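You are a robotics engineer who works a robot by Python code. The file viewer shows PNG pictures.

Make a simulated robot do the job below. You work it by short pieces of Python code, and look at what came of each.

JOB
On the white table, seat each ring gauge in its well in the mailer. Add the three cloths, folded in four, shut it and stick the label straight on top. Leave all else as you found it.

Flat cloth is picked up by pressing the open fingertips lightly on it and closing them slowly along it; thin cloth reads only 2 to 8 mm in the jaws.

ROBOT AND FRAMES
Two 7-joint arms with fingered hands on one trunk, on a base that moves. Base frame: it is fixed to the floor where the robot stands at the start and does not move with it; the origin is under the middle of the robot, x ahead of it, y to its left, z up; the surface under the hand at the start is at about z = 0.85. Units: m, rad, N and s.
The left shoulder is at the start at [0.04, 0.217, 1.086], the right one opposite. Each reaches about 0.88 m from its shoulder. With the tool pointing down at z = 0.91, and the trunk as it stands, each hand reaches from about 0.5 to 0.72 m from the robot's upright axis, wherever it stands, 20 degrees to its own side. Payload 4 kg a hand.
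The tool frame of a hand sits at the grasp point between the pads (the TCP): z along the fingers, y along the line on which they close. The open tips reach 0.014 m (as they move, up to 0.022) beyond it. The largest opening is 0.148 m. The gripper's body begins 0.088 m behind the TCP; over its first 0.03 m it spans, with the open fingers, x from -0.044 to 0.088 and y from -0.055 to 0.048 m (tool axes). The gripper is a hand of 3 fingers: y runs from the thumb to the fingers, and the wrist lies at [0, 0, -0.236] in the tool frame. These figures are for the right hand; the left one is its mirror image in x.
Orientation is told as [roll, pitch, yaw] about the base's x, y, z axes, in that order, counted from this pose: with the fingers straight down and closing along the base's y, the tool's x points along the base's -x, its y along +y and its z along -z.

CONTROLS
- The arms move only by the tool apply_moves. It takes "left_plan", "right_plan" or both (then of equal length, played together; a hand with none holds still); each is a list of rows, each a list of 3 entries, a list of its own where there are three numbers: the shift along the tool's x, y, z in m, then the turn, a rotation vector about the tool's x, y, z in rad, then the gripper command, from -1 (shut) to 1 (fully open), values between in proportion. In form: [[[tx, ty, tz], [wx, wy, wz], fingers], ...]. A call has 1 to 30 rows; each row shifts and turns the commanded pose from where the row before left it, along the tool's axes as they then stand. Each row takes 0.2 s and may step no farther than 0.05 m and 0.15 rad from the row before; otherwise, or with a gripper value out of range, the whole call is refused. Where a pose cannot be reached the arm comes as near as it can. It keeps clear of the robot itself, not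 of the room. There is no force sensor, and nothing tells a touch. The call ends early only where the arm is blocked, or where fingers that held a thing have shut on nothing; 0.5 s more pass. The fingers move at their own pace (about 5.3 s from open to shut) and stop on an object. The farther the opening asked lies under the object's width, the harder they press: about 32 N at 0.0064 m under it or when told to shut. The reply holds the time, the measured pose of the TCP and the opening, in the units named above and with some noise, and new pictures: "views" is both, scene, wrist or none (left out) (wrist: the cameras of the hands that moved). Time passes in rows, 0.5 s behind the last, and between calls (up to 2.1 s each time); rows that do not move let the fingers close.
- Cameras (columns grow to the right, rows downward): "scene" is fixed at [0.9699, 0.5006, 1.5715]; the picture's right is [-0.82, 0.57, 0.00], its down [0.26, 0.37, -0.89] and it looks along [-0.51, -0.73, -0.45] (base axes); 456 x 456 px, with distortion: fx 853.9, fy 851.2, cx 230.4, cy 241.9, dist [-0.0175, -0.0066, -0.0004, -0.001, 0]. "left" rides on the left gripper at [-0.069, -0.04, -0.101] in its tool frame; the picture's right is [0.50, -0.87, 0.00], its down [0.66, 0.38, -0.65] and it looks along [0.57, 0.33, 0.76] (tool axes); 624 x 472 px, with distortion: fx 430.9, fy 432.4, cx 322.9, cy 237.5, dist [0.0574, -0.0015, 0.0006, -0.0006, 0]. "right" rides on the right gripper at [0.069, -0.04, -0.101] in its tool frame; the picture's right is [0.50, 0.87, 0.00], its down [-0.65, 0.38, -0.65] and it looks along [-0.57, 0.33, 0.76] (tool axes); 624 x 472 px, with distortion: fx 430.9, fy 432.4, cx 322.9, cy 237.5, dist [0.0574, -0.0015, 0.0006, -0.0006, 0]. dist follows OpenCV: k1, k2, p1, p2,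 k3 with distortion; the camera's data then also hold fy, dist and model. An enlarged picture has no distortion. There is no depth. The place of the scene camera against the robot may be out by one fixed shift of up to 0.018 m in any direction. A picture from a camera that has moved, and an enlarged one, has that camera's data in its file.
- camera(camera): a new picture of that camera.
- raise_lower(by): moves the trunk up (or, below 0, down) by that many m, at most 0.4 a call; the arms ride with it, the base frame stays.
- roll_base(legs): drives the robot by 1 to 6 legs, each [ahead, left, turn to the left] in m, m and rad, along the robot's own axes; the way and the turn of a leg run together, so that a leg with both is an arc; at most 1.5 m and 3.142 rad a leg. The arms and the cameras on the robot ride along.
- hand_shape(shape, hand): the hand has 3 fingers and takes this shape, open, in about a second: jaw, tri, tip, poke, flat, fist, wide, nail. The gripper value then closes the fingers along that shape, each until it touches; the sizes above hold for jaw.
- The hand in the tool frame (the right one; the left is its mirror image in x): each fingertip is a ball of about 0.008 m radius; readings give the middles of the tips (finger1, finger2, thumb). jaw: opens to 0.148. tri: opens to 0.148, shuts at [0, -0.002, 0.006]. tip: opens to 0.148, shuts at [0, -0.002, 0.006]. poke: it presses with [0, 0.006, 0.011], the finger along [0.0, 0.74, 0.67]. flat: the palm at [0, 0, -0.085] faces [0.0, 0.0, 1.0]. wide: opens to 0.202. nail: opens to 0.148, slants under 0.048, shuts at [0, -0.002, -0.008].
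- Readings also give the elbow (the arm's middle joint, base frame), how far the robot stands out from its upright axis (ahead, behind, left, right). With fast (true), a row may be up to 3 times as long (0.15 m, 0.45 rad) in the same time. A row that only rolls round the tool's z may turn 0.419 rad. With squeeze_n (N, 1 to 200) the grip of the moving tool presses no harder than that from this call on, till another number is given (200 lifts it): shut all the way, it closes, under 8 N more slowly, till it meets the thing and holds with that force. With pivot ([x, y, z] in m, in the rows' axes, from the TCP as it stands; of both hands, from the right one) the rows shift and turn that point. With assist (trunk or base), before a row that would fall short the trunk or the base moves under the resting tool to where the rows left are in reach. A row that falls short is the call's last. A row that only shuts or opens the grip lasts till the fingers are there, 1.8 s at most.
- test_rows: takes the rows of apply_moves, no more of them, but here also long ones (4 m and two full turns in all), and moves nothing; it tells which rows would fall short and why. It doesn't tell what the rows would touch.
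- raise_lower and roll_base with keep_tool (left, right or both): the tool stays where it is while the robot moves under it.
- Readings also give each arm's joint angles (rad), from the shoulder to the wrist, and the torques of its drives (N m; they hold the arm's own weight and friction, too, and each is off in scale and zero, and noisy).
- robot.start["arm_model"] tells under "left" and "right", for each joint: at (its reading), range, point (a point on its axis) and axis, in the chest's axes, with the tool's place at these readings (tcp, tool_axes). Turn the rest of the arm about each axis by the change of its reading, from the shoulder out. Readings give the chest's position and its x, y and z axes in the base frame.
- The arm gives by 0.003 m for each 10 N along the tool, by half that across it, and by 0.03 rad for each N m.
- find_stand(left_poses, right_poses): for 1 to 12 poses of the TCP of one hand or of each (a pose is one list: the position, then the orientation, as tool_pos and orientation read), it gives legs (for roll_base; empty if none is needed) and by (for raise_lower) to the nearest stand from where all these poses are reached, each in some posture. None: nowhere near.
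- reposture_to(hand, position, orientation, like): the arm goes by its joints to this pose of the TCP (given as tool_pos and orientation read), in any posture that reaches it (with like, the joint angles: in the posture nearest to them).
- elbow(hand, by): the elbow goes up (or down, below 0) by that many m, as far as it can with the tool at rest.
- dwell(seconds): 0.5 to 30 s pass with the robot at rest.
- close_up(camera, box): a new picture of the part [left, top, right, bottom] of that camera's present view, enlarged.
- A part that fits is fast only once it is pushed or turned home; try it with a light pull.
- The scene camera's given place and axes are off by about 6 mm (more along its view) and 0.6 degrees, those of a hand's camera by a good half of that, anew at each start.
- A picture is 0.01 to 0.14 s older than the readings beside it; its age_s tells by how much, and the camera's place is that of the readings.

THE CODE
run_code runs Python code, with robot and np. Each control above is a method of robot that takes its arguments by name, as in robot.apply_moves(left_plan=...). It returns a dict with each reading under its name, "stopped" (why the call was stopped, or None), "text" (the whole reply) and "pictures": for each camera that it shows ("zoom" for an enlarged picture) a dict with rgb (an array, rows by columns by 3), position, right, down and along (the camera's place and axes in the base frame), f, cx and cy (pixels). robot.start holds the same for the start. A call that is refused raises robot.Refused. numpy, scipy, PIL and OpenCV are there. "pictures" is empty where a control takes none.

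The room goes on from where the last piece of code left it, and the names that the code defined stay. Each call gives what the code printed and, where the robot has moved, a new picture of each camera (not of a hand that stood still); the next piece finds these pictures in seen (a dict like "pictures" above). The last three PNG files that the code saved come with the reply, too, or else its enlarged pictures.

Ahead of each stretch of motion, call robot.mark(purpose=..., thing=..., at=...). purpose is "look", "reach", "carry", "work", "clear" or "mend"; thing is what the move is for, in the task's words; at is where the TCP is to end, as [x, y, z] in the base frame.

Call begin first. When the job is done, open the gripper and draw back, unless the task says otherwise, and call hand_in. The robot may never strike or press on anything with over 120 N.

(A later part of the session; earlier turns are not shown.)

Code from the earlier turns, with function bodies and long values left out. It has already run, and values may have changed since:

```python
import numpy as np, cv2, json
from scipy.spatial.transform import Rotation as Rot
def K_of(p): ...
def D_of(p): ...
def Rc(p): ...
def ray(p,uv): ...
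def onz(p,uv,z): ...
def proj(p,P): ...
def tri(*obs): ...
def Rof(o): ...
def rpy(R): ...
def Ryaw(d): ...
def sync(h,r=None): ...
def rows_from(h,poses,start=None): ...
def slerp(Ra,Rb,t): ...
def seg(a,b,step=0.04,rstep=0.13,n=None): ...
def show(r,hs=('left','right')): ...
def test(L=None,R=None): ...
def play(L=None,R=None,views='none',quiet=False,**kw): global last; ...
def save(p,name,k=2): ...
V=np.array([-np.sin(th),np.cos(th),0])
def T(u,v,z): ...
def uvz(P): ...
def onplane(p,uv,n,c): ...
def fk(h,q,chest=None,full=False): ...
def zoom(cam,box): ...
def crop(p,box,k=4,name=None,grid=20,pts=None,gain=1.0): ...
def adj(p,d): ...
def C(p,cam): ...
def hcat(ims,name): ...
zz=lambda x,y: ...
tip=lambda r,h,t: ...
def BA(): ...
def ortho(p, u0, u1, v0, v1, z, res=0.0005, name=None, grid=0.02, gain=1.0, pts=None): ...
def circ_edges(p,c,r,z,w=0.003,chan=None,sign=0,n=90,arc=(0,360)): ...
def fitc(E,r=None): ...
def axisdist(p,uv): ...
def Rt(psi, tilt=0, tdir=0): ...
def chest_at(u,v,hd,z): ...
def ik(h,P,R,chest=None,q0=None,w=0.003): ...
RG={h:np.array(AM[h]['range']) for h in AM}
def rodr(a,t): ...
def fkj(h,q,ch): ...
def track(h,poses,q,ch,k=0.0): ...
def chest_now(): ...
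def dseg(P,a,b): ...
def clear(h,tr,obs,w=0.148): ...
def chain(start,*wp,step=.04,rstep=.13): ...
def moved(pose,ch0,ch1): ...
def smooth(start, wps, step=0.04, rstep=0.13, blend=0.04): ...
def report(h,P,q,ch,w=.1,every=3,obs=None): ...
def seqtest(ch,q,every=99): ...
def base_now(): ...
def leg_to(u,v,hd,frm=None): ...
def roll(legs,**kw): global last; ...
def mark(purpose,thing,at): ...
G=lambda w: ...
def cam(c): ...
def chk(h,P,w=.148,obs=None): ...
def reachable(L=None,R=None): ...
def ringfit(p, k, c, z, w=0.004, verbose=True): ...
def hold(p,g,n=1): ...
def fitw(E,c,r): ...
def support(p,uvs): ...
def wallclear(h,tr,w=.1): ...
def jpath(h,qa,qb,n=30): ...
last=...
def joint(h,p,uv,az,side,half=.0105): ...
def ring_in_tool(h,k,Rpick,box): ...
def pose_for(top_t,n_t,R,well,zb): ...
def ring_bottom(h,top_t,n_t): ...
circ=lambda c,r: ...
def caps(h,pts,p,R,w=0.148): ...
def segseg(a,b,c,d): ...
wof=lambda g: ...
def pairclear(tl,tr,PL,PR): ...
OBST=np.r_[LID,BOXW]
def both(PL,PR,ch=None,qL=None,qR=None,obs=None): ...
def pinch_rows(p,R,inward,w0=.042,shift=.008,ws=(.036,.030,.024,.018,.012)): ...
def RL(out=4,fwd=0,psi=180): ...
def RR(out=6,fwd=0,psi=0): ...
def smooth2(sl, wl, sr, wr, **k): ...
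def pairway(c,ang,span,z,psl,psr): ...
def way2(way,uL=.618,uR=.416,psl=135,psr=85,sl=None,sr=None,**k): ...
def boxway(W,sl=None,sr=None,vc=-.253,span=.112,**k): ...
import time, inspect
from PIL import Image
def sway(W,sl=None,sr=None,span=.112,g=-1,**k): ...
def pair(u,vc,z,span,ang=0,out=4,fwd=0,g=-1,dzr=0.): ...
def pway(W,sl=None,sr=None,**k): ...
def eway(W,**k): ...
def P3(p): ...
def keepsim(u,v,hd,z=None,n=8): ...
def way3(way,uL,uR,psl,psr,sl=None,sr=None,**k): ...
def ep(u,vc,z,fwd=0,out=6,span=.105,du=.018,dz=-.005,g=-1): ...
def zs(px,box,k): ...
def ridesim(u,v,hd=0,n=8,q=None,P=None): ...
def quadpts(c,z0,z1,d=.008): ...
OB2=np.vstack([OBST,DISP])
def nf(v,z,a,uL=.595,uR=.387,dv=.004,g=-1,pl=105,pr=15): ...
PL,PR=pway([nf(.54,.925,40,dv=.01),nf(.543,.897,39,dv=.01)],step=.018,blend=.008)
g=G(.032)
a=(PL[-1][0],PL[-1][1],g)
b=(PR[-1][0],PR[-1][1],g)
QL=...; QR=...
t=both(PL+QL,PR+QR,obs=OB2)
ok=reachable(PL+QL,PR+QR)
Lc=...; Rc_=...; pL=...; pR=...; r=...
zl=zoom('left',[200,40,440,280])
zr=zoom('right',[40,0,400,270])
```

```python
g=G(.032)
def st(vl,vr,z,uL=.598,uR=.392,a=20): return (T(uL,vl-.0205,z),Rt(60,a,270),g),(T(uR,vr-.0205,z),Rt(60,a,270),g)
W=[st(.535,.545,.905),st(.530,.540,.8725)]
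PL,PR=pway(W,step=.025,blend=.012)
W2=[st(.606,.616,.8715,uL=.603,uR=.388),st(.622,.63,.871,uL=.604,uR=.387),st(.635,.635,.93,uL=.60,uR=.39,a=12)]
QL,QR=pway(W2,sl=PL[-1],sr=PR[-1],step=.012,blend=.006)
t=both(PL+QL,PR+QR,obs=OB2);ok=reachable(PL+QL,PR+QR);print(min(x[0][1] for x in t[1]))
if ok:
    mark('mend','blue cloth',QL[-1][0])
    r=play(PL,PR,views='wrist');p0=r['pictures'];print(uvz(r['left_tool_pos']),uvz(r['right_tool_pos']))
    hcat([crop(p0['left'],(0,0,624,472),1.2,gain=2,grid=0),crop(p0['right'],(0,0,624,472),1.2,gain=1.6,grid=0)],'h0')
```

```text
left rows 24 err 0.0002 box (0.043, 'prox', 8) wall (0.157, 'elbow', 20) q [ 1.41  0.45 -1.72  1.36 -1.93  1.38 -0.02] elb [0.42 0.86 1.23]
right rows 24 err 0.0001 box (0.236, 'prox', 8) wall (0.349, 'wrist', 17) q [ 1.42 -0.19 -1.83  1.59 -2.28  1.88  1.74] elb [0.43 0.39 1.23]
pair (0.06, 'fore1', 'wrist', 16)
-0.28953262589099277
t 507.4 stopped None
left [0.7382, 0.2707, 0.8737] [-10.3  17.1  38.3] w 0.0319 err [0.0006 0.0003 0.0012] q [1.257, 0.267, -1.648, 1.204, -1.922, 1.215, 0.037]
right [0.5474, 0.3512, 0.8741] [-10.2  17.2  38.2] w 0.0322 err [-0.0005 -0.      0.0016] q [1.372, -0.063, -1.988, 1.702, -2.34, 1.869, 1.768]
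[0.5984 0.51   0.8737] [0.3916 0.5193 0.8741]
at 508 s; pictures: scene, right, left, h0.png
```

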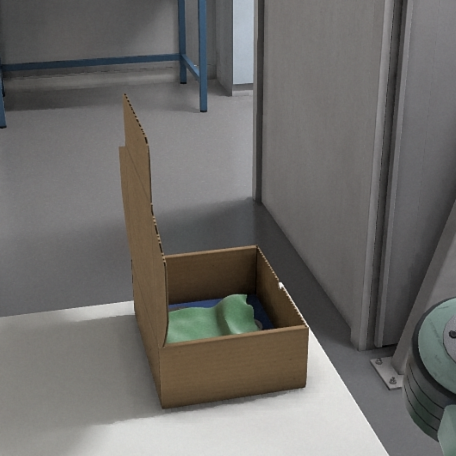

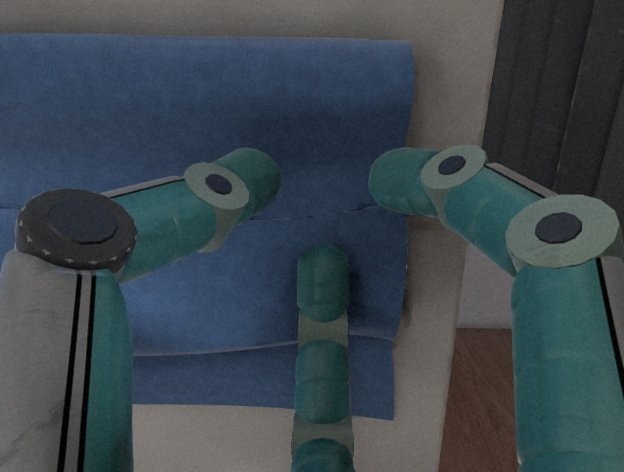

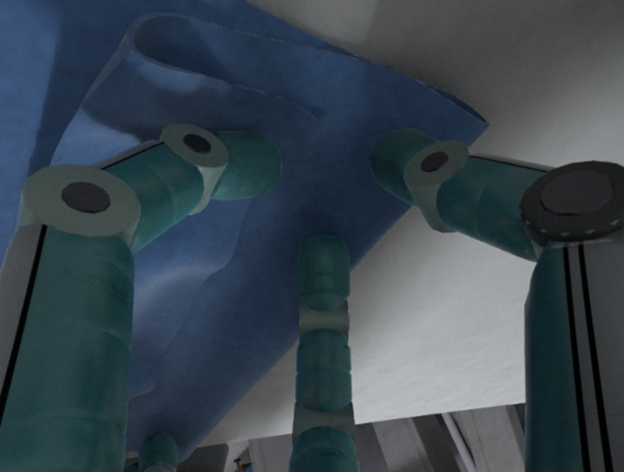

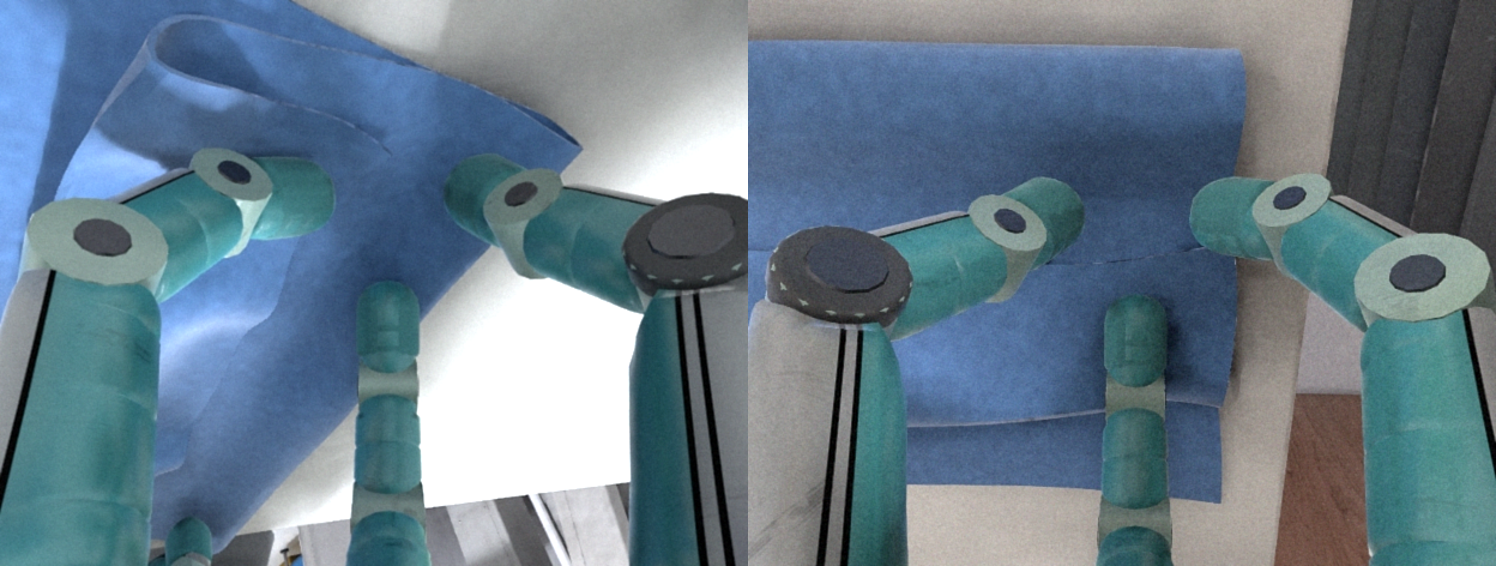

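```python
import inspect
print([uvz(p[0]).round(3).tolist() for p in QL])
r=play(QL,QR,views='wrist')
pl,pr_=r['pictures']['left'],r['pictures']['right']
a=ortho(pl,.30,.72,.38,.72,.855,res=.0007);b=ortho(pr_,.30,.72,.38,.72,.855,res=.0007)
hcat([a,b]).save('o.png') if False else None
W=Image.new('RGB',(a.width*2,a.height));W.paste(a,(0,0));W.paste(b,(a.width,0));W.save('o.png')
```

```text
[[0.599, 0.517, 0.872], [0.599, 0.525, 0.872], [0.6, 0.534, 0.872], [0.6, 0.544, 0.872], [0.601, 0.555, 0.872], [0.602, 0.567, 0.872], [0.603, 0.58, 0.872], [0.603, 0.592, 0.871], [0.604, 0.602, 0.875], [0.603, 0.605, 0.886], [0.602, 0.607, 0.896], [0.602, 0.609, 0.906], [0.601, 0.611, 0.915], [0.601, 0.613, 0.923], [0.6, 0.614, 0.93]]
t 511.3 stopped None
left [0.7759, 0.3687, 0.93] [-6.  10.5 39.3] w 0.0313 err [-0.      0.0005  0.    ] q [1.415, 0.463, -1.716, 1.389, -1.932, 1.377, -0.007]
right [0.5786, 0.4404, 0.9302] [-6.1 10.6 39.2] w 0.0322 err [-0.0004 -0.0006  0.0002] q [1.417, -0.194, -1.824, 1.6, -2.29, 1.895, 1.74]
at 511 s; pictures: scene, right, left, o.png
```

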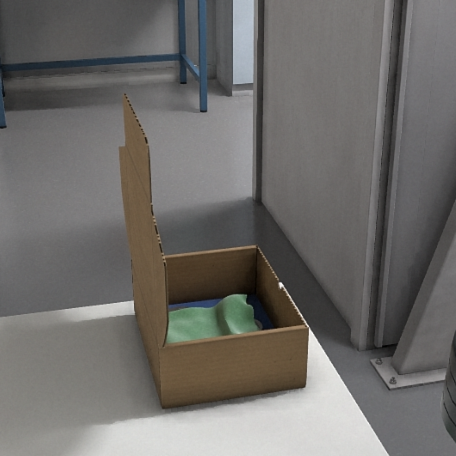

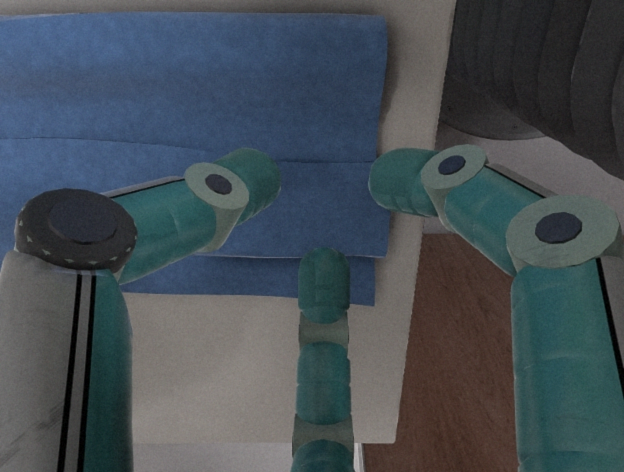

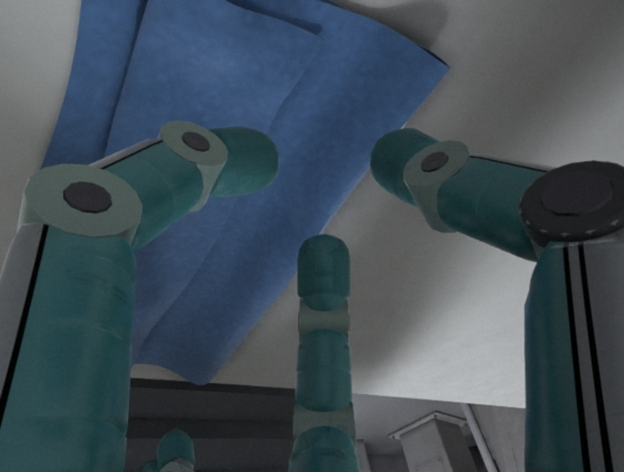

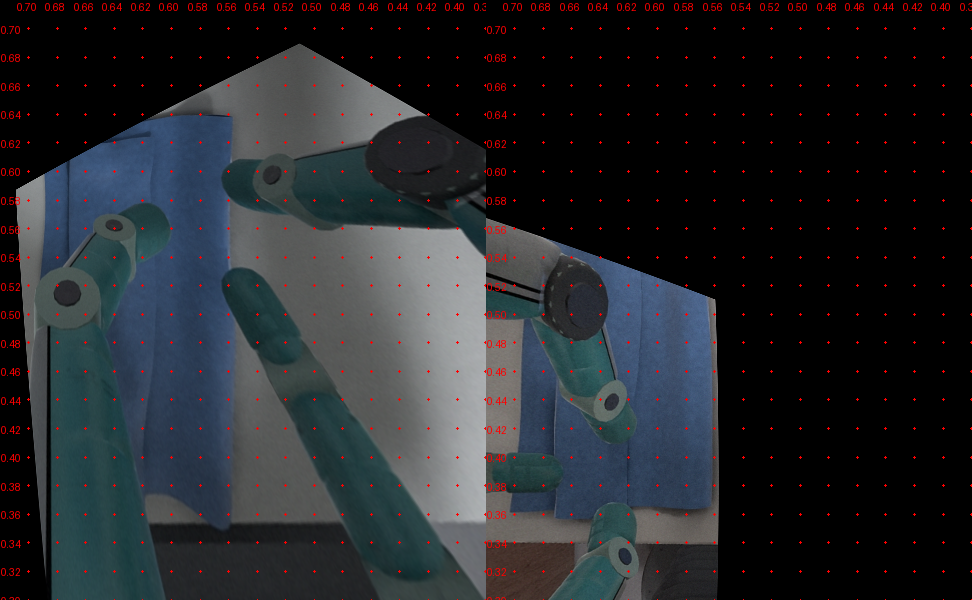

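```python
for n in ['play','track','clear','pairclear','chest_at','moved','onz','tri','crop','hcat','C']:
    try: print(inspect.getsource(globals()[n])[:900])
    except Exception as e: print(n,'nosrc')
print([j['range'] for j in robot.start['arm_model']['right']['joints']] if 'joints' in robot.start['arm_model']['right'] else robot.start['arm_model']['right'])
a=ortho(pl,.33,.67,.53,.72,.858,res=.0005,gain=1.4);b=ortho(pr_,.33,.67,.53,.72,.858,res=.0005,gain=1.4)
W=Image.new('RGB',(a.width*2,a.height));W.paste(a,(0,0));W.paste(b,(a.width,0));W.save('o.png')
print(uvz(pl['position']),uvz(pr_['position']))
```

```text
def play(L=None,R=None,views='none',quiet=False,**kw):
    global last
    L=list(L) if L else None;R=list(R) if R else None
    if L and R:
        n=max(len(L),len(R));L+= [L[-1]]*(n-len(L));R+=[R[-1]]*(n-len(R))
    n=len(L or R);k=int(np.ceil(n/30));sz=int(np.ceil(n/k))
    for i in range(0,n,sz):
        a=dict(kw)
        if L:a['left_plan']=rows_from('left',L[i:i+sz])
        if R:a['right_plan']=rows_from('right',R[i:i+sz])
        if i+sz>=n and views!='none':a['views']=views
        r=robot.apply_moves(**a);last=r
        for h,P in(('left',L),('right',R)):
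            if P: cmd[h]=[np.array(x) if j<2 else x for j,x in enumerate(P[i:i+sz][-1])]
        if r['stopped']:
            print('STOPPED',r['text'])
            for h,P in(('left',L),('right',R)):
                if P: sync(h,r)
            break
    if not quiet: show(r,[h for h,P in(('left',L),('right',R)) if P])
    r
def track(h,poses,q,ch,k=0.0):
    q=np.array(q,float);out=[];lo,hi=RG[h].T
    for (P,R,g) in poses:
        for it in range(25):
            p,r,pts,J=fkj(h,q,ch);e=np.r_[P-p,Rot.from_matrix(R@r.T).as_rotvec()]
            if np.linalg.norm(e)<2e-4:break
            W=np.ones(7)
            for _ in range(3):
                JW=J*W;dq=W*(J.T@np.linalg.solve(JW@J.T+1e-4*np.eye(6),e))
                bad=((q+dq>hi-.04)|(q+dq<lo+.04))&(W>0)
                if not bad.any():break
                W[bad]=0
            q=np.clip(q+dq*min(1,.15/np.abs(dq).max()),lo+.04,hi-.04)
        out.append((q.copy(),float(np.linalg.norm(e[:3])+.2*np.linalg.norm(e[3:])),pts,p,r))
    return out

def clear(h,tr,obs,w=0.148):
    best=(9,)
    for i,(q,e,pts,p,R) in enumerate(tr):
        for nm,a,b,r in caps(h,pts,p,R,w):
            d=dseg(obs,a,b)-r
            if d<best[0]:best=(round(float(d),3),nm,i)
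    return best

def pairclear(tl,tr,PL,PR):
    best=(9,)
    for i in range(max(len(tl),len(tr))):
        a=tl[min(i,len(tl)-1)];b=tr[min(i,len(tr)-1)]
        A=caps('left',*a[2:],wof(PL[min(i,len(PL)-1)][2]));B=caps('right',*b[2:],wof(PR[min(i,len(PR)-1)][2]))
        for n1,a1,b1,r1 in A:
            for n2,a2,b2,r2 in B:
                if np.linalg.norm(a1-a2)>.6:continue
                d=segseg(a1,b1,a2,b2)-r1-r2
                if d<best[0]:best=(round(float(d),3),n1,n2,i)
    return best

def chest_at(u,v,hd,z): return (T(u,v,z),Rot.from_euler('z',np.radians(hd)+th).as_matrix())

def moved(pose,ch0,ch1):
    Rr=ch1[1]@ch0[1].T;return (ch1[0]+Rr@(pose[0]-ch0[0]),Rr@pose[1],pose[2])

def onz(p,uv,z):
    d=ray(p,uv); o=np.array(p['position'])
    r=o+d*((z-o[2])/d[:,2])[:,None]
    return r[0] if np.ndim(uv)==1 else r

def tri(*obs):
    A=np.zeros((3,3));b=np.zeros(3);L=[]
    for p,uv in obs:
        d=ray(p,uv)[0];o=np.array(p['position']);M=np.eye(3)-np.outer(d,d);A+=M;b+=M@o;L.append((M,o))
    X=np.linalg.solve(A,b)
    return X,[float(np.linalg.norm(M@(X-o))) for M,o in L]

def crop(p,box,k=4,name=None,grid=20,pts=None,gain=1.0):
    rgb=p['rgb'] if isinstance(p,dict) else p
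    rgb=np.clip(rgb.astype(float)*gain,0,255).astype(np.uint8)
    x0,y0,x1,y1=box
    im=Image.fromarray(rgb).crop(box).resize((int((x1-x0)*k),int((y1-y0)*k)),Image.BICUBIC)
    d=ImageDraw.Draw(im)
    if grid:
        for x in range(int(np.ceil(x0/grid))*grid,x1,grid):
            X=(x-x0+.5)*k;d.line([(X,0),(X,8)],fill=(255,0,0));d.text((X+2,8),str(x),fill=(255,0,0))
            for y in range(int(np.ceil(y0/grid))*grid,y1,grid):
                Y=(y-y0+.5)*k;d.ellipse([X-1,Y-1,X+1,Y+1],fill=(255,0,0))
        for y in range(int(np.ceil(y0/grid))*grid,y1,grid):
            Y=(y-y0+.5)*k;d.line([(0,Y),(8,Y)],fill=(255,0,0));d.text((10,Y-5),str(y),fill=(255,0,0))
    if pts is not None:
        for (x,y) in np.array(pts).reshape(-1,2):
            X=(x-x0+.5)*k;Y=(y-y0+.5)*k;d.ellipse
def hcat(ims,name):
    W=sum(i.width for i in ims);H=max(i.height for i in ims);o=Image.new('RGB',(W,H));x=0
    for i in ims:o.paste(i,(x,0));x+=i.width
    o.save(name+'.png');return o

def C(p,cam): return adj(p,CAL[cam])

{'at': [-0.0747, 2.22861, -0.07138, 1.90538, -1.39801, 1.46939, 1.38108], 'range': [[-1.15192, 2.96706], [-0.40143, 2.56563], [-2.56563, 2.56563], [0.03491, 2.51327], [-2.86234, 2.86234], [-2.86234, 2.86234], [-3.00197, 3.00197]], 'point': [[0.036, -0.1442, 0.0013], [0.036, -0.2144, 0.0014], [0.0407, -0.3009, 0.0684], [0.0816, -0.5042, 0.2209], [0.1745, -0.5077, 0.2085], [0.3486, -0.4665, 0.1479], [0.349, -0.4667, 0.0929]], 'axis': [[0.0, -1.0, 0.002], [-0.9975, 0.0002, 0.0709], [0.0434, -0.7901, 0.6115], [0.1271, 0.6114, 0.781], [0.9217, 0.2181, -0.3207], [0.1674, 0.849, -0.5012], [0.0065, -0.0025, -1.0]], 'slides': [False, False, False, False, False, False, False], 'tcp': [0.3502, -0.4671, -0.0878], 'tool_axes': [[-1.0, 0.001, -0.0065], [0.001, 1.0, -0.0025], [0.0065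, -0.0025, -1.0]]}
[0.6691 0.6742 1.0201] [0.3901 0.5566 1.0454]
at 511 s; pictures: o.png
```

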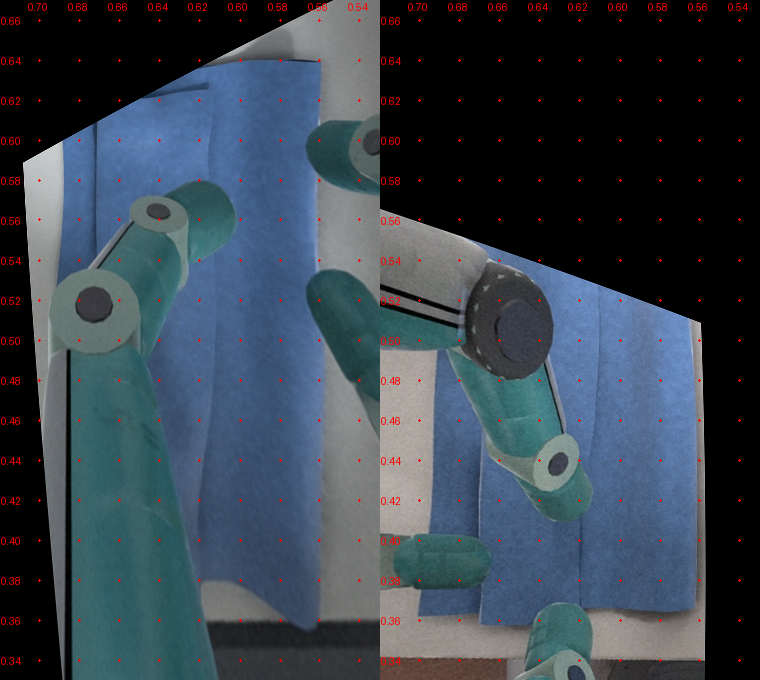

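```python
cl_,cr_=C(pl,'left'),C(pr_,'right')
print('far',uvz(onz(cl_,(448,66),.855)),'near(L)',uvz(onz(cl_,(207,383),.86)),'near(R)',uvz(onz(cr_,(386,16),.857)))
X,e=tri((cl_,(207,383)),(cr_,(386,16)));print(uvz(X),e)
print('lower near',uvz(onz(cr_,(374,305),.853)),'hemfold',uvz(onz(cr_,(388,256),.86)))
g46=G(.046)
def prot(u,v,z,ang,span=.22,pl=105,pr=15,g=-1):
    # pair turned by ang from near/far (0) to side by side (90)
    d=np.array([np.cos(np.radians(ang)),np.sin(np.radians(ang))])*span/2
    return (T(u+d[0],v+d[1],z),Rt(pl+ang),g),(T(u-d[0],v-d[1],z),Rt(pr+ang),g)
for prr in (15,-105):
    print('==',prr)
    PL,PR=pway([prot(.501,.578,.90,0,.238,pr=prr,g=g46),prot(.501,.578,.862,0,.238,pr=prr,g=g46),prot(.501,.58,1.0,0,pr=prr),prot(.50,.56,1.07,20,pr=prr),prot(.49,.52,1.07,90,pr=prr)])
    o=both(PL,PR,obs=OB2)
    ch0=chest_now();ch=chest_at(-.118,.25,0,1.288)
    sl,sr=moved(PL[-1],ch0,ch),moved(PR[-1],ch0,ch);print(uvz(sl[0]),uvz(sr[0]))
    PL2,PR2=pway([prot(.31,.25,.96,90,pr=prr),prot(.37,.25,.895,90,pr=prr),prot(.455,.25,.868,90,pr=prr)],sl=sl,sr=sr)
    o2=both(PL2,PR2,ch,o[0][-1][0],o[1][-1][0],OB2)
    for tl in(30,45):
        PL3,PR3=pway([((T(.46,.33,.92),Rt(160),g46),(T(.40,.16,.93),Rt((prr+90-90)/2,tl/2,0),g46)),((T(.46,.25,.862),Rt(90),g46),(T(.32,.25,.85),Rt(-90,tl,0),g46))],sl=PL2[-1],sr=PR2[-1])
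        o3=both(PL3,PR3,ch,o2[0][-1][0],o2[1][-1][0],OB2)
```

```text
far [0.6354 0.5578 0.855 ] near(L) [0.3549 0.5613 0.86  ] near(R) [0.3653 0.5604 0.857 ]
[0.3653 0.5624 0.8647] [0.0024817782482360767, 0.00248177824823594]
lower near [0.3601 0.7026 0.853 ] hemfold [0.356  0.6665 0.86  ]
== 15
left rows 26 err 0.0002 box (0.089, 'prox', 8) wall (0.124, 'elbow', 25) q [ 1.55  0.55 -1.49  1.93 -2.24  2.02  2.53] elb [0.41 0.9  1.28]
right rows 26 err 0.0 box (0.205, 'fing', 25) wall (0.344, 'cam', 25) q [ 1.72  0.52 -1.71  1.92 -2.02  1.76  0.58] elb [0.41 0.14 1.33]
pair (0.075, 'wrist', 'wrist', 19)
[0.3291 0.3676 1.0725] [0.3288 0.1476 1.0722]
left rows 9 err 0.0 box (0.158, 'prox', 8) wall (0.386, 'prox', 8) q [ 1.23  0.29 -1.56  1.12 -2.31  1.62  2.21] elb [0.26 0.54 1.17]
right rows 9 err 0.0 box (0.139, 'cam', 8) wall (0.379, 'cam', 8) q [ 1.34  0.29 -1.81  1.13 -2.05  1.43  0.2 ] elb [ 0.27 -0.04  1.2 ]
pair (0.114, 'wrist', 'wrist', 0)
left rows 30 err 0.0001 box (0.148, 'prox', 0) wall (0.379, 'prox', 29) q [ 1.31 -0.02 -1.78  0.82 -2.06  1.48  0.45] elb [0.27 0.43 1.19]
right rows 30 err 0.3755 box (0.03, 'wrist', 27) wall (0.318, 'fing', 24) q [ 0.19  0.26 -0.18  1.11 -2.8   0.83  2.75] elb [ 0.02 -0.05  0.95]
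pair (0.028, 'prox', 'prox', 21)
left rows 30 err 0.0001 box (0.148, 'prox', 0) wall (0.379, 'prox', 29) q [ 1.31 -0.02 -1.78  0.82 -2.06  1.48  0.45] elb [0.27 0.43 1.19]
right rows 30 err 0.3427 box (0.056, 'wrist', 26) wall (0.34, 'fing', 23) q [-0.07  0.29 -0.16  1.41 -2.81  0.54  2.92] elb [-0.08 -0.06  0.94]
pair (0.041, 'prox', 'fing', 20)
== -105
left rows 44 err 0.0001 box (0.088, 'prox', 24) wall (0.124, 'elbow', 43) q [ 1.55  0.55 -1.49  1.93 -2.24  2.02  2.53] elb [0.41 0.9  1.28]
right rows 44 err 0.4547 box (0.041, 'fing', 22) wall (0.165, 'wrist', 27) q [ 1.02 -0.26 -1.93  0.76 -2.3   1.2   2.95] elb [0.37 0.42 1.1 ]
pair (-0.083, 'wrist', 'wrist', 19)
[0.3291 0.3676 1.0725] [0.3288 0.1476 1.0722]
left rows 9 err 0.0 box (0.158, 'prox', 8) wall (0.386, 'prox', 8) q [ 1.23  0.29 -1.56  1.12 -2.31  1.62  2.21] elb [0.26 0.54 1.17]
right rows 9 err 0.4403 box (0.18, 'wrist', 8) wall (0.386, 'prox', 8) q [ 1.36  0.28 -1.85  1.13 -2.01  1.4   2.31] elb [ 0.27 -0.04  1.21]
pair (-0.034, 'prox', 'fore', 2)
left rows 17 err 0.0 box (0.149, 'prox', 0) wall (0.379, 'prox', 16) q [ 1.31 -0.02 -1.78  0.82 -2.05  1.48  0.45] elb [0.27 0.43 1.19]
right rows 17 err 0.3802 box (0.022, 'wrist', 16) wall (0.299, 'fing', 10) q [ 0.49  0.37 -0.52  0.95 -2.65  0.89  2.9 ] elb [ 0.1  -0.08  1.  ]
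pair (0.048, 'prox', 'cam', 9)
left rows 18 err 0.0001 box (0.149, 'prox', 0) wall (0.379, 'prox', 17) q [ 1.31 -0.02 -1.78  0.82 -2.06  1.48  0.45] elb [0.27 0.43 1.19]
right rows 18 err 0.3678 box (0.027, 'wrist', 13) wall (0.288, 'fing', 10) q [ 0.14  0.29 -0.28  1.11 -2.69  0.42  2.91] elb [-0.   -0.06  0.95]
pair (0.095, 'prox', 'prox', 4)
at 511 s; pictures: none, as the robot has not moved
```

```python
prr=15
PL,PR=pway([prot(.501,.578,.90,0,.238,g=g46),prot(.501,.578,.862,0,.238,g=g46),prot(.501,.58,1.0,0),prot(.50,.56,1.07,20),prot(.49,.52,1.07,90)])
o=both(PL,PR,obs=OB2)
ch0=chest_now();ch=chest_at(-.118,.25,0,1.288)
sl,sr=moved(PL[-1],ch0,ch),moved(PR[-1],ch0,ch)
PL2,PR2=pway([prot(.31,.25,.96,90),prot(.37,.25,.895,90),prot(.455,.25,.868,90)],sl=sl,sr=sr)
o2=both(PL2,PR2,ch,o[0][-1][0],o[1][-1][0],OB2)
for tl in(30,45,60):
    print('== tilt',tl)
    PL3,PR3=pway([((T(.47,.33,.92),Rt(160),g46),(T(.36,.16,.93),Rt(70,tl/2,0),g46)),((T(.465,.25,.862),Rt(90),g46),(T(.32,.25,.85),Rt(22,tl,0),g46))],sl=PL2[-1],sr=PR2[-1])
    o3=both(PL3,PR3,ch,o2[0][-1][0],o2[1][-1][0],OB2)
def mp(u,v,z,ang,span=.125,tl=0,tr_=10,fwd=0,g=-1,pr=22,pl=90):
    d=np.array([np.cos(np.radians(ang)),np.sin(np.radians(ang))])*span/2;F=Rot.from_rotvec(-V*np.radians(fwd)).as_matrix()
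    return (T(u+d[0],v+d[1],z),F@Rt(pl+ang,tl,180+ang),g),(T(u-d[0],v-d[1],z),F@Rt(pr+ang,tr_,ang),g)
PL4,PR4=pway([mp(.39,.25,.95,0,.13,0,45),mp(.37,.25,1.05,30,.125,4,30),mp(.33,.25,1.10,90,.11,4,12,pr=15)],sl=PL3[-1],sr=PR3[-1])
o4=both(PL4,PR4,ch,o3[0][-1][0],o3[1][-1][0],OB2)
chb=chest_at(-.063,-.245,0,1.288);sl,sr=moved(PL4[-1],ch,chb),moved(PR4[-1],ch,chb)
for prx in(15,0,-15):
    print('== box',prx)
    PL5,PR5=pway([mp(u,-.253,z,90,.105,4,6,f,pr=prx) for u,z,f in[(.335,1.095,0),(.34,1.005,0),(.43,.995,0),(.47,.97,3),(.505,.935,9),(.545,.92,17)]],sl=sl,sr=sr)
    o5=both(PL5,PR5,chb,o4[0][-1][0],o4[1][-1][0],OBST)
```

```text
left rows 26 err 0.0002 box (0.089, 'prox', 8) wall (0.124, 'elbow', 25) q [ 1.55  0.55 -1.49  1.93 -2.24  2.02  2.53] elb [0.41 0.9  1.28]
right rows 26 err 0.0 box (0.205, 'fing', 25) wall (0.344, 'cam', 25) q [ 1.72  0.52 -1.71  1.92 -2.02  1.76  0.58] elb [0.41 0.14 1.33]
pair (0.075, 'wrist', 'wrist', 19)
left rows 9 err 0.0 box (0.158, 'prox', 8) wall (0.386, 'prox', 8) q [ 1.23  0.29 -1.56  1.12 -2.31  1.62  2.21] elb [0.26 0.54 1.17]
right rows 9 err 0.0 box (0.139, 'cam', 8) wall (0.379, 'cam', 8) q [ 1.34  0.29 -1.81  1.13 -2.05  1.43  0.2 ] elb [ 0.27 -0.04  1.2 ]
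pair (0.114, 'wrist', 'wrist', 0)
== tilt 30
left rows 17 err 0.0001 box (0.148, 'prox', 0) wall (0.374, 'prox', 16) q [ 1.3  -0.04 -1.78  0.77 -2.05  1.48  0.41] elb [0.27 0.43 1.19]
right rows 17 err 0.0287 box (0.145, 'cam', 0) wall (0.398, 'prox', 0) q [ 1.46  0.04 -2.24  1.84 -2.82  1.44  2.95] elb [0.28 0.04 1.23]
pair (0.063, 'prox', 'fing', 16)
== tilt 45
left rows 17 err 0.0001 box (0.148, 'prox', 0) wall (0.374, 'prox', 16) q [ 1.3  -0.04 -1.78  0.77 -2.05  1.48  0.41] elb [0.27 0.43 1.19]
right rows 17 err 0.1986 box (0.145, 'cam', 0) wall (0.398, 'prox', 0) q [ 1.43 -0.02 -2.02  1.45 -2.82  1.44  2.57] elb [0.28 0.07 1.23]
pair (-0.045, 'palm', 'fing', 16)
== tilt 60
left rows 18 err 0.0001 box (0.148, 'prox', 0) wall (0.374, 'prox', 17) q [ 1.3  -0.04 -1.78  0.77 -2.05  1.48  0.41] elb [0.27 0.43 1.19]
right rows 18 err 0.3558 box (0.119, 'fing', 15) wall (0.309, 'fing', 17) q [ 1.54  0.01 -1.88  1.28 -2.81  1.36  2.34] elb [0.28 0.06 1.27]
pair (-0.062, 'fore', 'neck', 16)
left rows 18 err 0.0 box (0.161, 'cam', 0) wall (0.376, 'prox', 0) q [ 1.59  0.42 -1.45  1.85 -2.16  1.99  2.35] elb [0.26 0.59 1.3 ]
right rows 18 err 0.3172 box (0.139, 'fing', 1) wall (0.32, 'fing', 0) q [ 1.3   0.44 -1.06  1.9  -2.47  2.28  0.3 ] elb [ 0.25 -0.1   1.21]
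pair (-0.066, 'palm', 'neck', 7)
== box 15
left rows 11 err 0.0 box (0.015, 'prox', 10) wall (0.311, 'fing', 10) q [ 1.28  0.27 -1.55  1.32 -2.49  1.48  2.25] elb [0.32 0.04 1.19]
right rows 11 err 0.0 box (0.002, 'cam', 10) wall (0.306, 'fing', 10) q [ 1.07  0.3  -1.17  1.36 -2.79  1.71  0.15] elb [ 0.29 -0.54  1.13]
pair (0.026, 'palm', 'palm', 2)
== box 0
left rows 12 err 0.0 box (0.015, 'prox', 11) wall (0.311, 'fing', 11) q [ 1.28  0.27 -1.55  1.32 -2.49  1.48  2.25] elb [0.32 0.04 1.19]
right rows 12 err 0.0 box (0.012, 'prox', 11) wall (0.303, 'fing', 11) q [ 1.06  0.29 -1.17  1.36 -2.79  1.71  0.41] elb [ 0.29 -0.54  1.13]
pair (0.026, 'palm', 'palm', 3)
== box -15
left rows 15 err 0.0002 box (0.015, 'prox', 14) wall (0.311, 'fing', 14) q [ 1.28  0.27 -1.55  1.32 -2.49  1.48  2.25] elb [0.32 0.04 1.19]
right rows 15 err 0.0 box (0.013, 'prox', 14) wall (0.305, 'fing', 14) q [ 1.05  0.29 -1.15  1.36 -2.81  1.72  0.65] elb [ 0.29 -0.54  1.12]
pair (0.026, 'palm', 'palm', 5)
at 511 s; pictures: none, as the robot has not moved
```

```python
rng=np.random.default_rng(0)
def sols(h,pose,ch,q0,n=40):
    out=[];lo,hi=RG[h].T
    for i in range(n):
        q=np.clip(np.array(q0)+rng.normal(0,.6,7),lo+.1,hi-.1)
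        t=track(h,[pose]*3,q,ch)[-1]
        if t[1]<1e-3: out.append((round(float(min((t[0]-lo).min(),(hi-t[0]).min())),2),t[0].round(2),uvz(t[2][3]).round(2)))
    out.sort(key=lambda x:-x[0]);return out
t0=time.time()
for ub,dv,cz in[(-.118,0,1.288),(-.118,.1,1.288),(-.118,.1,1.2),(-.118,.1,1.38),(-.118,.17,1.288)]:
    ch=chest_at(ub,.25+dv,0,cz)
    s=sols('left',(T(.465,.25,.862),Rt(90),g46),ch,[1.3,0,-1.78,.8,-2.05,1.48,.4],8);print(ub,dv,cz,'L',s[:1])
    for tl in(30,45):
        s=sols('right',(T(.32,.25,.85),Rt(22,tl,0),g46),ch,[1.0,0.1,-1.3,1.7,-2.5,1.2,2.],14)
        print('   R',tl,len(s),s[:1])
print(time.time()-t0)
```

```text
-0.118 0 1.288 L [(0.37, array([ 1.24, -0.03, -1.59,  0.77, -2.27,  1.59,  0.36]), array([0.26, 0.43, 1.17]))]
   R 30 0 []
   R 45 0 []
-0.118 0.1 1.288 L []
   R 30 0 []
   R 45 1 [(0.41, array([-0.02,  0.15, -0.57,  2.11,  2.35,  1.62,  1.29]), array([-0.06,  0.1 ,  0.93]))]
-0.118 0.1 1.2 L [(0.07, array([ 1.36, -0.34, -1.47,  0.43, -2.35,  1.76,  0.22]), array([0.25, 0.42, 1.13]))]
   R 30 0 []
   R 45 0 []
-0.118 0.1 1.38 L []
   R 30 0 []
   R 45 0 []
-0.118 0.17 1.288 L []
   R 30 0 []
   R 45 0 []
3.518965482711792
at 511 s; pictures: none, as the robot has not moved
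```

```python
print({k:v for k,v in last.items() if k not in('text','pictures') and 'joint' not in k and 'torq' not in k})
def mq(u,v,z,ang,span=.125,tl=0,tr_=0,fwd=0,g=-1,pl=180,pr=0,dzl=0):
    # side-by-side pair turned by ang (90: left hand near, right hand far); leans are toward the other hand
    d=np.array([-np.sin(np.radians(ang)),np.cos(np.radians(ang))])*span/2;F=Rot.from_rotvec(-V*np.radians(fwd)).as_matrix()
    return (T(u+d[0],v+d[1],z+dzl),F@Rt(pl+ang,tl,270+ang),g),(T(u-d[0],v-d[1],z),F@Rt(pr+ang,tr_,90+ang),g)
PL,PR=pway([prot(.501,.578,.90,0,.238,g=g46),prot(.501,.578,.862,0,.238,g=g46),prot(.501,.58,1.0,0),prot(.50,.56,1.07,20),prot(.49,.53,1.07,40)])
o=both(PL,PR,obs=OB2);ch0=chest_now()
for ub,vb,hd,vc in[(.0,.05,50,.42),(.03,.05,58,.42)]:
    print('=====',ub,vb,hd,vc)
    ch=chest_at(ub,vb,hd,1.288)
    sl,sr=moved(PL[-1],ch0,ch),moved(PR[-1],ch0,ch);print(uvz(sl[0]),uvz(sr[0]))
    PL2,PR2=pway([prot(.30,vc,1.05,90),prot(.31,vc,.96,90),prot(.37,vc,.895,90),prot(.455,vc,.868,90)],sl=sl,sr=sr)
    o2=both(PL2,PR2,ch,o[0][-1][0],o[1][-1][0],OB2)
    for tl in(30,45):
        print('== tilt',tl)
        PL3,PR3=pway([((T(.39,vc+.1,.93),Rt(230,tl/2,0),g46),(T(.465,vc-.06,.92),Rt(100),g46)),((T(.32,vc,.85),Rt(270,tl,0),g46),(T(.465,vc,.862),Rt(90),g46))],sl=PL2[-1],sr=PR2[-1])
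        o3=both(PL3,PR3,ch,o2[0][-1][0],o2[1][-1][0],OB2)
```

```text
{'stopped': None, 't': 511.3, 'left_tool_pos': [0.7759, 0.3687, 0.93], 'left_orientation': [-0.105, 0.183, 0.686], 'left_grip_width': 0.0313, 'left_shape': 'jaw', 'left_fingertips': [[-0.0216, 0.0114, 0.0056], [0.0207, 0.0121, 0.0061], [0.0, -0.024, 0.0062]], 'left_elbow': [0.687, 0.667, 1.232], 'right_tool_pos': [0.5786, 0.4404, 0.9302], 'right_orientation': [-0.107, 0.185, 0.684], 'right_grip_width': 0.0322, 'right_shape': 'jaw', 'right_fingertips': [[0.0205, 0.0113, 0.0052], [-0.0207, 0.012, 0.0056], [0.0002, -0.0237, 0.0058]], 'right_elbow': [0.535, 0.221, 1.227], 'trunk travel left (down, up)': [-0.458, 0.048], 'robot x, y, heading': [0.2111, 0.465, -0.354], 'stands out': [0.66, 0.28, 0.43, 0.28], 'chest position': [0.219, 0.4649, 1.2879], 'chest axes': [[0.9384, -0.3456, -0.0049], [0.3456, 0.9384, -0.0012], [0.0051, -0.0005, 1.0]]}
left rows 19 err 0.0 box (0.089, 'prox', 7) wall (0.164, 'elbow', 0) q [ 1.65  0.38 -1.64  1.52 -2.09  1.87  1.5 ] elb [0.43 0.84 1.31]
right rows 19 err 0.0 box (0.256, 'fore1', 8) wall (0.382, 'wrist', 0) q [ 1.59  0.41 -1.54  2.16 -2.16  1.94  1.74] elb [0.43 0.18 1.3 ]
pair (0.078, 'fore1', 'wrist', 0)
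===== 0.0 0.05 50 0.42
[0.274  0.5137 1.0728] [0.2737 0.2937 1.0718]
left rows 9 err 0.0606 box (0.236, 'prox', 8) wall (0.443, 'prox', 8) q [ 1.29 -0.23 -1.67  0.26 -2.06  1.54  1.02] elb [0.16 0.4  1.19]
right rows 9 err 0.0 box (0.08, 'elbow', 8) wall (0.323, 'elbow', 8) q [ 1.28  0.6  -1.73  1.61 -2.27  1.5   1.24] elb [0.52 0.05 1.19]
pair (0.11, 'fore', 'wrist', 6)
== tilt 30
left rows 13 err 0.0545 box (0.205, 'prox', 2) wall (0.42, 'prox', 2) q [ 0.8   0.39 -1.15  1.57 -2.68  1.3   2.91] elb [-0.07  0.49  1.05]
right rows 13 err 0.0 box (0.085, 'elbow', 0) wall (0.323, 'elbow', 0) q [ 1.27  0.29 -1.66  1.06 -2.18  1.52  1.24] elb [0.46 0.15 1.18]
pair (0.054, 'fing', 'prox', 7)
== tilt 45
left rows 14 err 0.1967 box (0.195, 'fing', 7) wall (0.38, 'fing', 8) q [ 0.84 -0.21  0.03  0.16 -2.56  0.65  1.62] elb [0.1  0.39 1.07]
right rows 14 err 0.0001 box (0.085, 'elbow', 0) wall (0.323, 'elbow', 0) q [ 1.27  0.29 -1.66  1.06 -2.18  1.52  1.24] elb [0.46 0.15 1.18]
pair (0.023, 'prox', 'fing', 11)
===== 0.03 0.05 58 0.42
[0.2368 0.5474 1.0728] [0.2671 0.3295 1.0718]
left rows 10 err 0.0681 box (0.243, 'prox', 8) wall (0.45, 'prox', 7) q [ 1.27 -0.27 -1.59  0.37 -2.2   1.57  1.04] elb [0.15 0.41 1.18]
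right rows 10 err 0.0 box (0.078, 'elbow', 9) wall (0.276, 'elbow', 9) q [ 1.25  0.76 -1.73  1.81 -2.33  1.5   1.43] elb [0.57 0.07 1.2 ]
pair (0.111, 'wrist', 'wrist', 7)
== tilt 30
left rows 13 err 0.0521 box (0.213, 'prox', 2) wall (0.428, 'prox', 2) q [ 0.81  0.33 -1.24  1.65 -2.73  1.34  2.93] elb [-0.07  0.47  1.05]
right rows 13 err 0.0 box (0.083, 'elbow', 0) wall (0.276, 'elbow', 0) q [ 1.25  0.49 -1.65  1.34 -2.24  1.53  1.46] elb [0.52 0.16 1.18]
pair (0.054, 'fing', 'prox', 7)
== tilt 45
left rows 14 err 0.0498 box (0.207, 'prox', 2) wall (0.422, 'prox', 2) q [ 0.57  0.39 -1.07  1.74 -2.77  1.06  2.9 ] elb [-0.13  0.43  1.  ]
right rows 14 err 0.0 box (0.083, 'elbow', 0) wall (0.276, 'elbow', 0) q [ 1.25  0.49 -1.65  1.34 -2.24  1.53  1.46] elb [0.52 0.16 1.18]
pair (0.058, 'fing', 'prox', 7)
at 511 s; pictures: none, as the robot has not moved
```

```python
for ub,vb,hd,vc in[(.02,.09,52,.42),(.04,.10,58,.42),(.04,.14,50,.42)]:
    print('=====',ub,vb,hd,vc)
    ch=chest_at(ub,vb,hd,1.288)
    sl,sr=moved(PL[-1],ch0,ch),moved(PR[-1],ch0,ch);print(uvz(sl[0]),uvz(sr[0]))
    PL2,PR2=pway([prot(.30,vc,1.05,90),prot(.31,vc,.96,90),prot(.37,vc,.895,90),prot(.455,vc,.868,90)],sl=sl,sr=sr)
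    o2=both(PL2,PR2,ch,o[0][-1][0],o[1][-1][0],OB2)
    for tl,ps in((30,252),(40,250)):
        print('== tilt',tl)
        PL3,PR3=pway([((T(.39,vc+.1,.93),Rt(225,tl/2,0),g46),(T(.465,vc-.06,.92),Rt(100),g46)),((T(.32,vc,.85),Rt(ps,tl,0),g46),(T(.465,vc,.862),Rt(90),g46))],sl=PL2[-1],sr=PR2[-1])
        o3=both(PL3,PR3,ch,o2[0][-1][0],o2[1][-1][0],OB2)
        print(sols('left',PL3[-1],ch,o3[0][-1][0],10)[:1])
```

```text
===== 0.02 0.09 52 0.42
[0.2776 0.563  1.0728] [0.285  0.3431 1.0718]
left rows 10 err 0.0297 box (0.209, 'prox', 8) wall (0.414, 'prox', 9) q [ 1.25 -0.33 -1.49  0.24 -2.29  1.57  1.05] elb [0.18 0.42 1.19]
right rows 10 err 0.0 box (0.077, 'elbow', 9) wall (0.289, 'elbow', 9) q [ 1.26  0.73 -1.75  1.83 -2.34  1.5   1.38] elb [0.56 0.07 1.2 ]
pair (0.112, 'wrist', 'wrist', 8)
== tilt 30
left rows 10 err 0.033 box (0.188, 'prox', 0) wall (0.405, 'prox', 0) q [ 0.83  0.39 -1.33  1.77 -2.8   1.34  2.84] elb [-0.06  0.53  1.06]
right rows 10 err 0.0 box (0.084, 'elbow', 0) wall (0.289, 'elbow', 0) q [ 1.26  0.46 -1.67  1.38 -2.25  1.53  1.43] elb [0.52 0.16 1.18]
pair (0.053, 'fing', 'prox', 7)
[]
== tilt 40
left rows 11 err 0.053 box (0.187, 'prox', 0) wall (0.404, 'prox', 0) q [ 0.68  0.46 -1.19  1.77 -2.78  1.1   2.75] elb [-0.1   0.51  1.03]
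right rows 11 err 0.0 box (0.083, 'elbow', 0) wall (0.289, 'elbow', 0) q [ 1.26  0.46 -1.67  1.38 -2.25  1.53  1.43] elb [0.52 0.16 1.18]
pair (0.056, 'fing', 'prox', 7)
[]
===== 0.04 0.1 58 0.42
[0.2468 0.5974 1.0728] [0.2771 0.3795 1.0718]
left rows 11 err 0.0403 box (0.217, 'prox', 9) wall (0.424, 'prox', 10) q [ 1.23 -0.27 -1.55  0.55 -2.32  1.62  1.2 ] elb [0.16 0.46 1.18]
right rows 11 err 0.0 box (0.088, 'elbow', 10) wall (0.255, 'elbow', 10) q [ 1.23  0.87 -1.76  1.99 -2.4   1.5   1.52] elb [0.59 0.08 1.2 ]
pair (0.111, 'wrist', 'wrist', 9)
== tilt 30
left rows 10 err 0.0325 box (0.193, 'prox', 1) wall (0.409, 'prox', 1) q [ 0.85  0.33 -1.39  1.77 -2.79  1.33  2.83] elb [-0.06  0.52  1.06]
right rows 10 err 0.0 box (0.094, 'elbow', 0) wall (0.255, 'elbow', 0) q [ 1.24  0.61 -1.68  1.58 -2.3   1.53  1.59] elb [0.56 0.17 1.18]
pair (0.053, 'fing', 'prox', 7)
[]
== tilt 40
left rows 11 err 0.049 box (0.191, 'prox', 1) wall (0.407, 'prox', 1) q [ 0.65  0.4  -1.19  1.78 -2.8   1.14  2.66] elb [-0.11  0.49  1.02]
right rows 11 err 0.0 box (0.093, 'elbow', 0) wall (0.255, 'elbow', 0) q [ 1.24  0.61 -1.68  1.58 -2.3   1.53  1.59] elb [0.56 0.17 1.18]
pair (0.056, 'fing', 'prox', 7)
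[]
===== 0.04 0.14 50 0.42
[0.314  0.6037 1.0728] [0.3137 0.3837 1.0718]
left rows 10 err 0.0002 box (0.183, 'prox', 9) wall (0.375, 'elbow', 0) q [ 1.26 -0.19 -1.68  0.65 -2.18  1.56  1.38] elb [0.19 0.5  1.18]
right rows 10 err 0.0 box (0.083, 'elbow', 9) wall (0.266, 'elbow', 9) q [ 1.26  0.79 -1.8   1.99 -2.41  1.5   1.47] elb [0.58 0.08 1.2 ]
pair (0.114, 'wrist', 'wrist', 0)
== tilt 30
left rows 10 err 0.0729 box (0.18, 'prox', 0) wall (0.396, 'prox', 0) q [ 0.82  0.44 -1.34  1.86 -2.82  1.36  2.9 ] elb [-0.04  0.59  1.06]
right rows 10 err 0.0 box (0.089, 'elbow', 0) wall (0.266, 'elbow', 3) q [ 1.25  0.53 -1.71  1.6  -2.31  1.53  1.55] elb [0.55 0.17 1.18]
pair (0.053, 'fing', 'prox', 7)
[]
== tilt 40
left rows 11 err 0.0922 box (0.18, 'prox', 0) wall (0.396, 'prox', 0) q [ 0.65  0.53 -1.19  1.87 -2.81  1.11  2.8 ] elb [-0.09  0.57  1.03]
right rows 11 err 0.0 box (0.089, 'elbow', 0) wall (0.266, 'elbow', 3) q [ 1.25  0.53 -1.71  1.6  -2.31  1.53  1.55] elb [0.55 0.17 1.18]
pair (0.056, 'fing', 'prox', 7)
[]
at 511 s; pictures: none, as the robot has not moved
```

```python
vc=.42
for ub,dv,hd in[(-.118,0,0),(-.10,-.12,20),(-.05,-.22,30),(-.03,-.28,40),(.02,-.31,50),(-.03,-.2,50)]:
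    ch=chest_at(ub,vc+dv,hd,1.288);print('=====',ub,dv,hd)
    s1=sols('left',(T(.455,vc+.11,.868),Rt(195),-1),ch,[1.3,0,-1.6,.8,-2.1,1.5,1.5],3)
    s2=sols('right',(T(.465,vc,.862),Rt(90),-1),ch,[1.3,.3,-1.7,1.2,-2.1,1.5,1.],3)
    print(' layL',s1[:1],'\n farR',s2[:1])
    for tl in(25,35,45):
        s=sols('left',(T(.32,vc,.85),Rt(160,tl,0),g46),ch,[1.3,0.3,-1.7,1.7,-2.3,1.1,1.5],10)
        print('   L',tl,len(s),s[:1])
```

```text
===== -0.118 0 0
 layL [(0.41, array([ 1.17,  0.29, -1.43,  1.12, -2.45,  1.72,  2.14]), array([0.25, 0.71, 1.15]))] 
 farR [(0.38, array([ 1.23, -0.02, -1.56,  0.78, -2.3 ,  1.6 ,  0.35]), array([0.26, 0.24, 1.17]))]
   L 25 1 [(0.04, array([ 1.39,  0.1 , -2.16,  1.87, -2.82,  1.48,  2.89]), array([0.28, 0.65, 1.21]))]
   L 35 0 []
   L 45 0 []
===== -0.1 -0.12 20
 layL [(0.35, array([ 1.41, -0.05, -2.09,  0.72, -1.65,  1.32,  1.85]), array([0.21, 0.6 , 1.22]))] 
 farR [(0.63, array([ 1.27,  0.23, -1.67,  1.08, -2.21,  1.54,  0.79]), array([0.35, 0.18, 1.18]))]
   L 25 2 [(0.06, array([ 1.41,  0.11, -2.18,  1.87, -2.8 ,  1.29,  2.67]), array([0.19, 0.65, 1.21]))]
   L 35 0 []
   L 45 0 []
===== -0.05 -0.22 30
 layL [(0.38, array([ 1.38, -0.02, -2.  ,  0.72, -1.75,  1.36,  1.66]), array([0.2 , 0.56, 1.21]))] 
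 farR [(0.63, array([ 1.29,  0.23, -1.73,  1.16, -2.17,  1.5 ,  1.06]), array([0.42, 0.16, 1.19]))]
   L 25 0 []
   L 35 0 []
   L 45 0 []
===== -0.03 -0.28 40
 layL [] 
 farR [(0.69, array([ 1.37,  0.29, -1.87,  1.19, -2.01,  1.38,  1.25]), array([0.45, 0.16, 1.21]))]
   L 25 8 [(0.14, array([ 1.53,  0.16, -2.34,  1.87, -2.72,  0.88,  2.56]), array([0.11, 0.59, 1.25]))]
   L 35 0 []
   L 45 0 []
===== 0.02 -0.31 50
 layL [] 
 farR [(0.71, array([ 1.36,  0.44, -1.86,  1.43, -2.11,  1.38,  1.52]), array([0.52, 0.17, 1.21]))]
   L 25 9 [(0.18, array([ 1.36,  0.26, -2.1 ,  1.87, -2.69,  1.01,  2.1 ]), array([0.05, 0.59, 1.2 ]))]
   L 35 0 []
   L 45 0 []
===== -0.03 -0.2 50
 layL [] 
 farR [(0.66, array([ 1.33,  0.76, -1.84,  1.69, -2.2 ,  1.37,  1.48]), array([0.51, 0.17, 1.21]))]
   L 25 8 [(0.2, array([ 1.51, -0.17, -2.31,  1.78, -2.66,  0.93,  2.57]), array([0.12, 0.6 , 1.25]))]
   L 35 0 []
   L 45 0 []
at 511 s; pictures: none, as the robot has not moved
```

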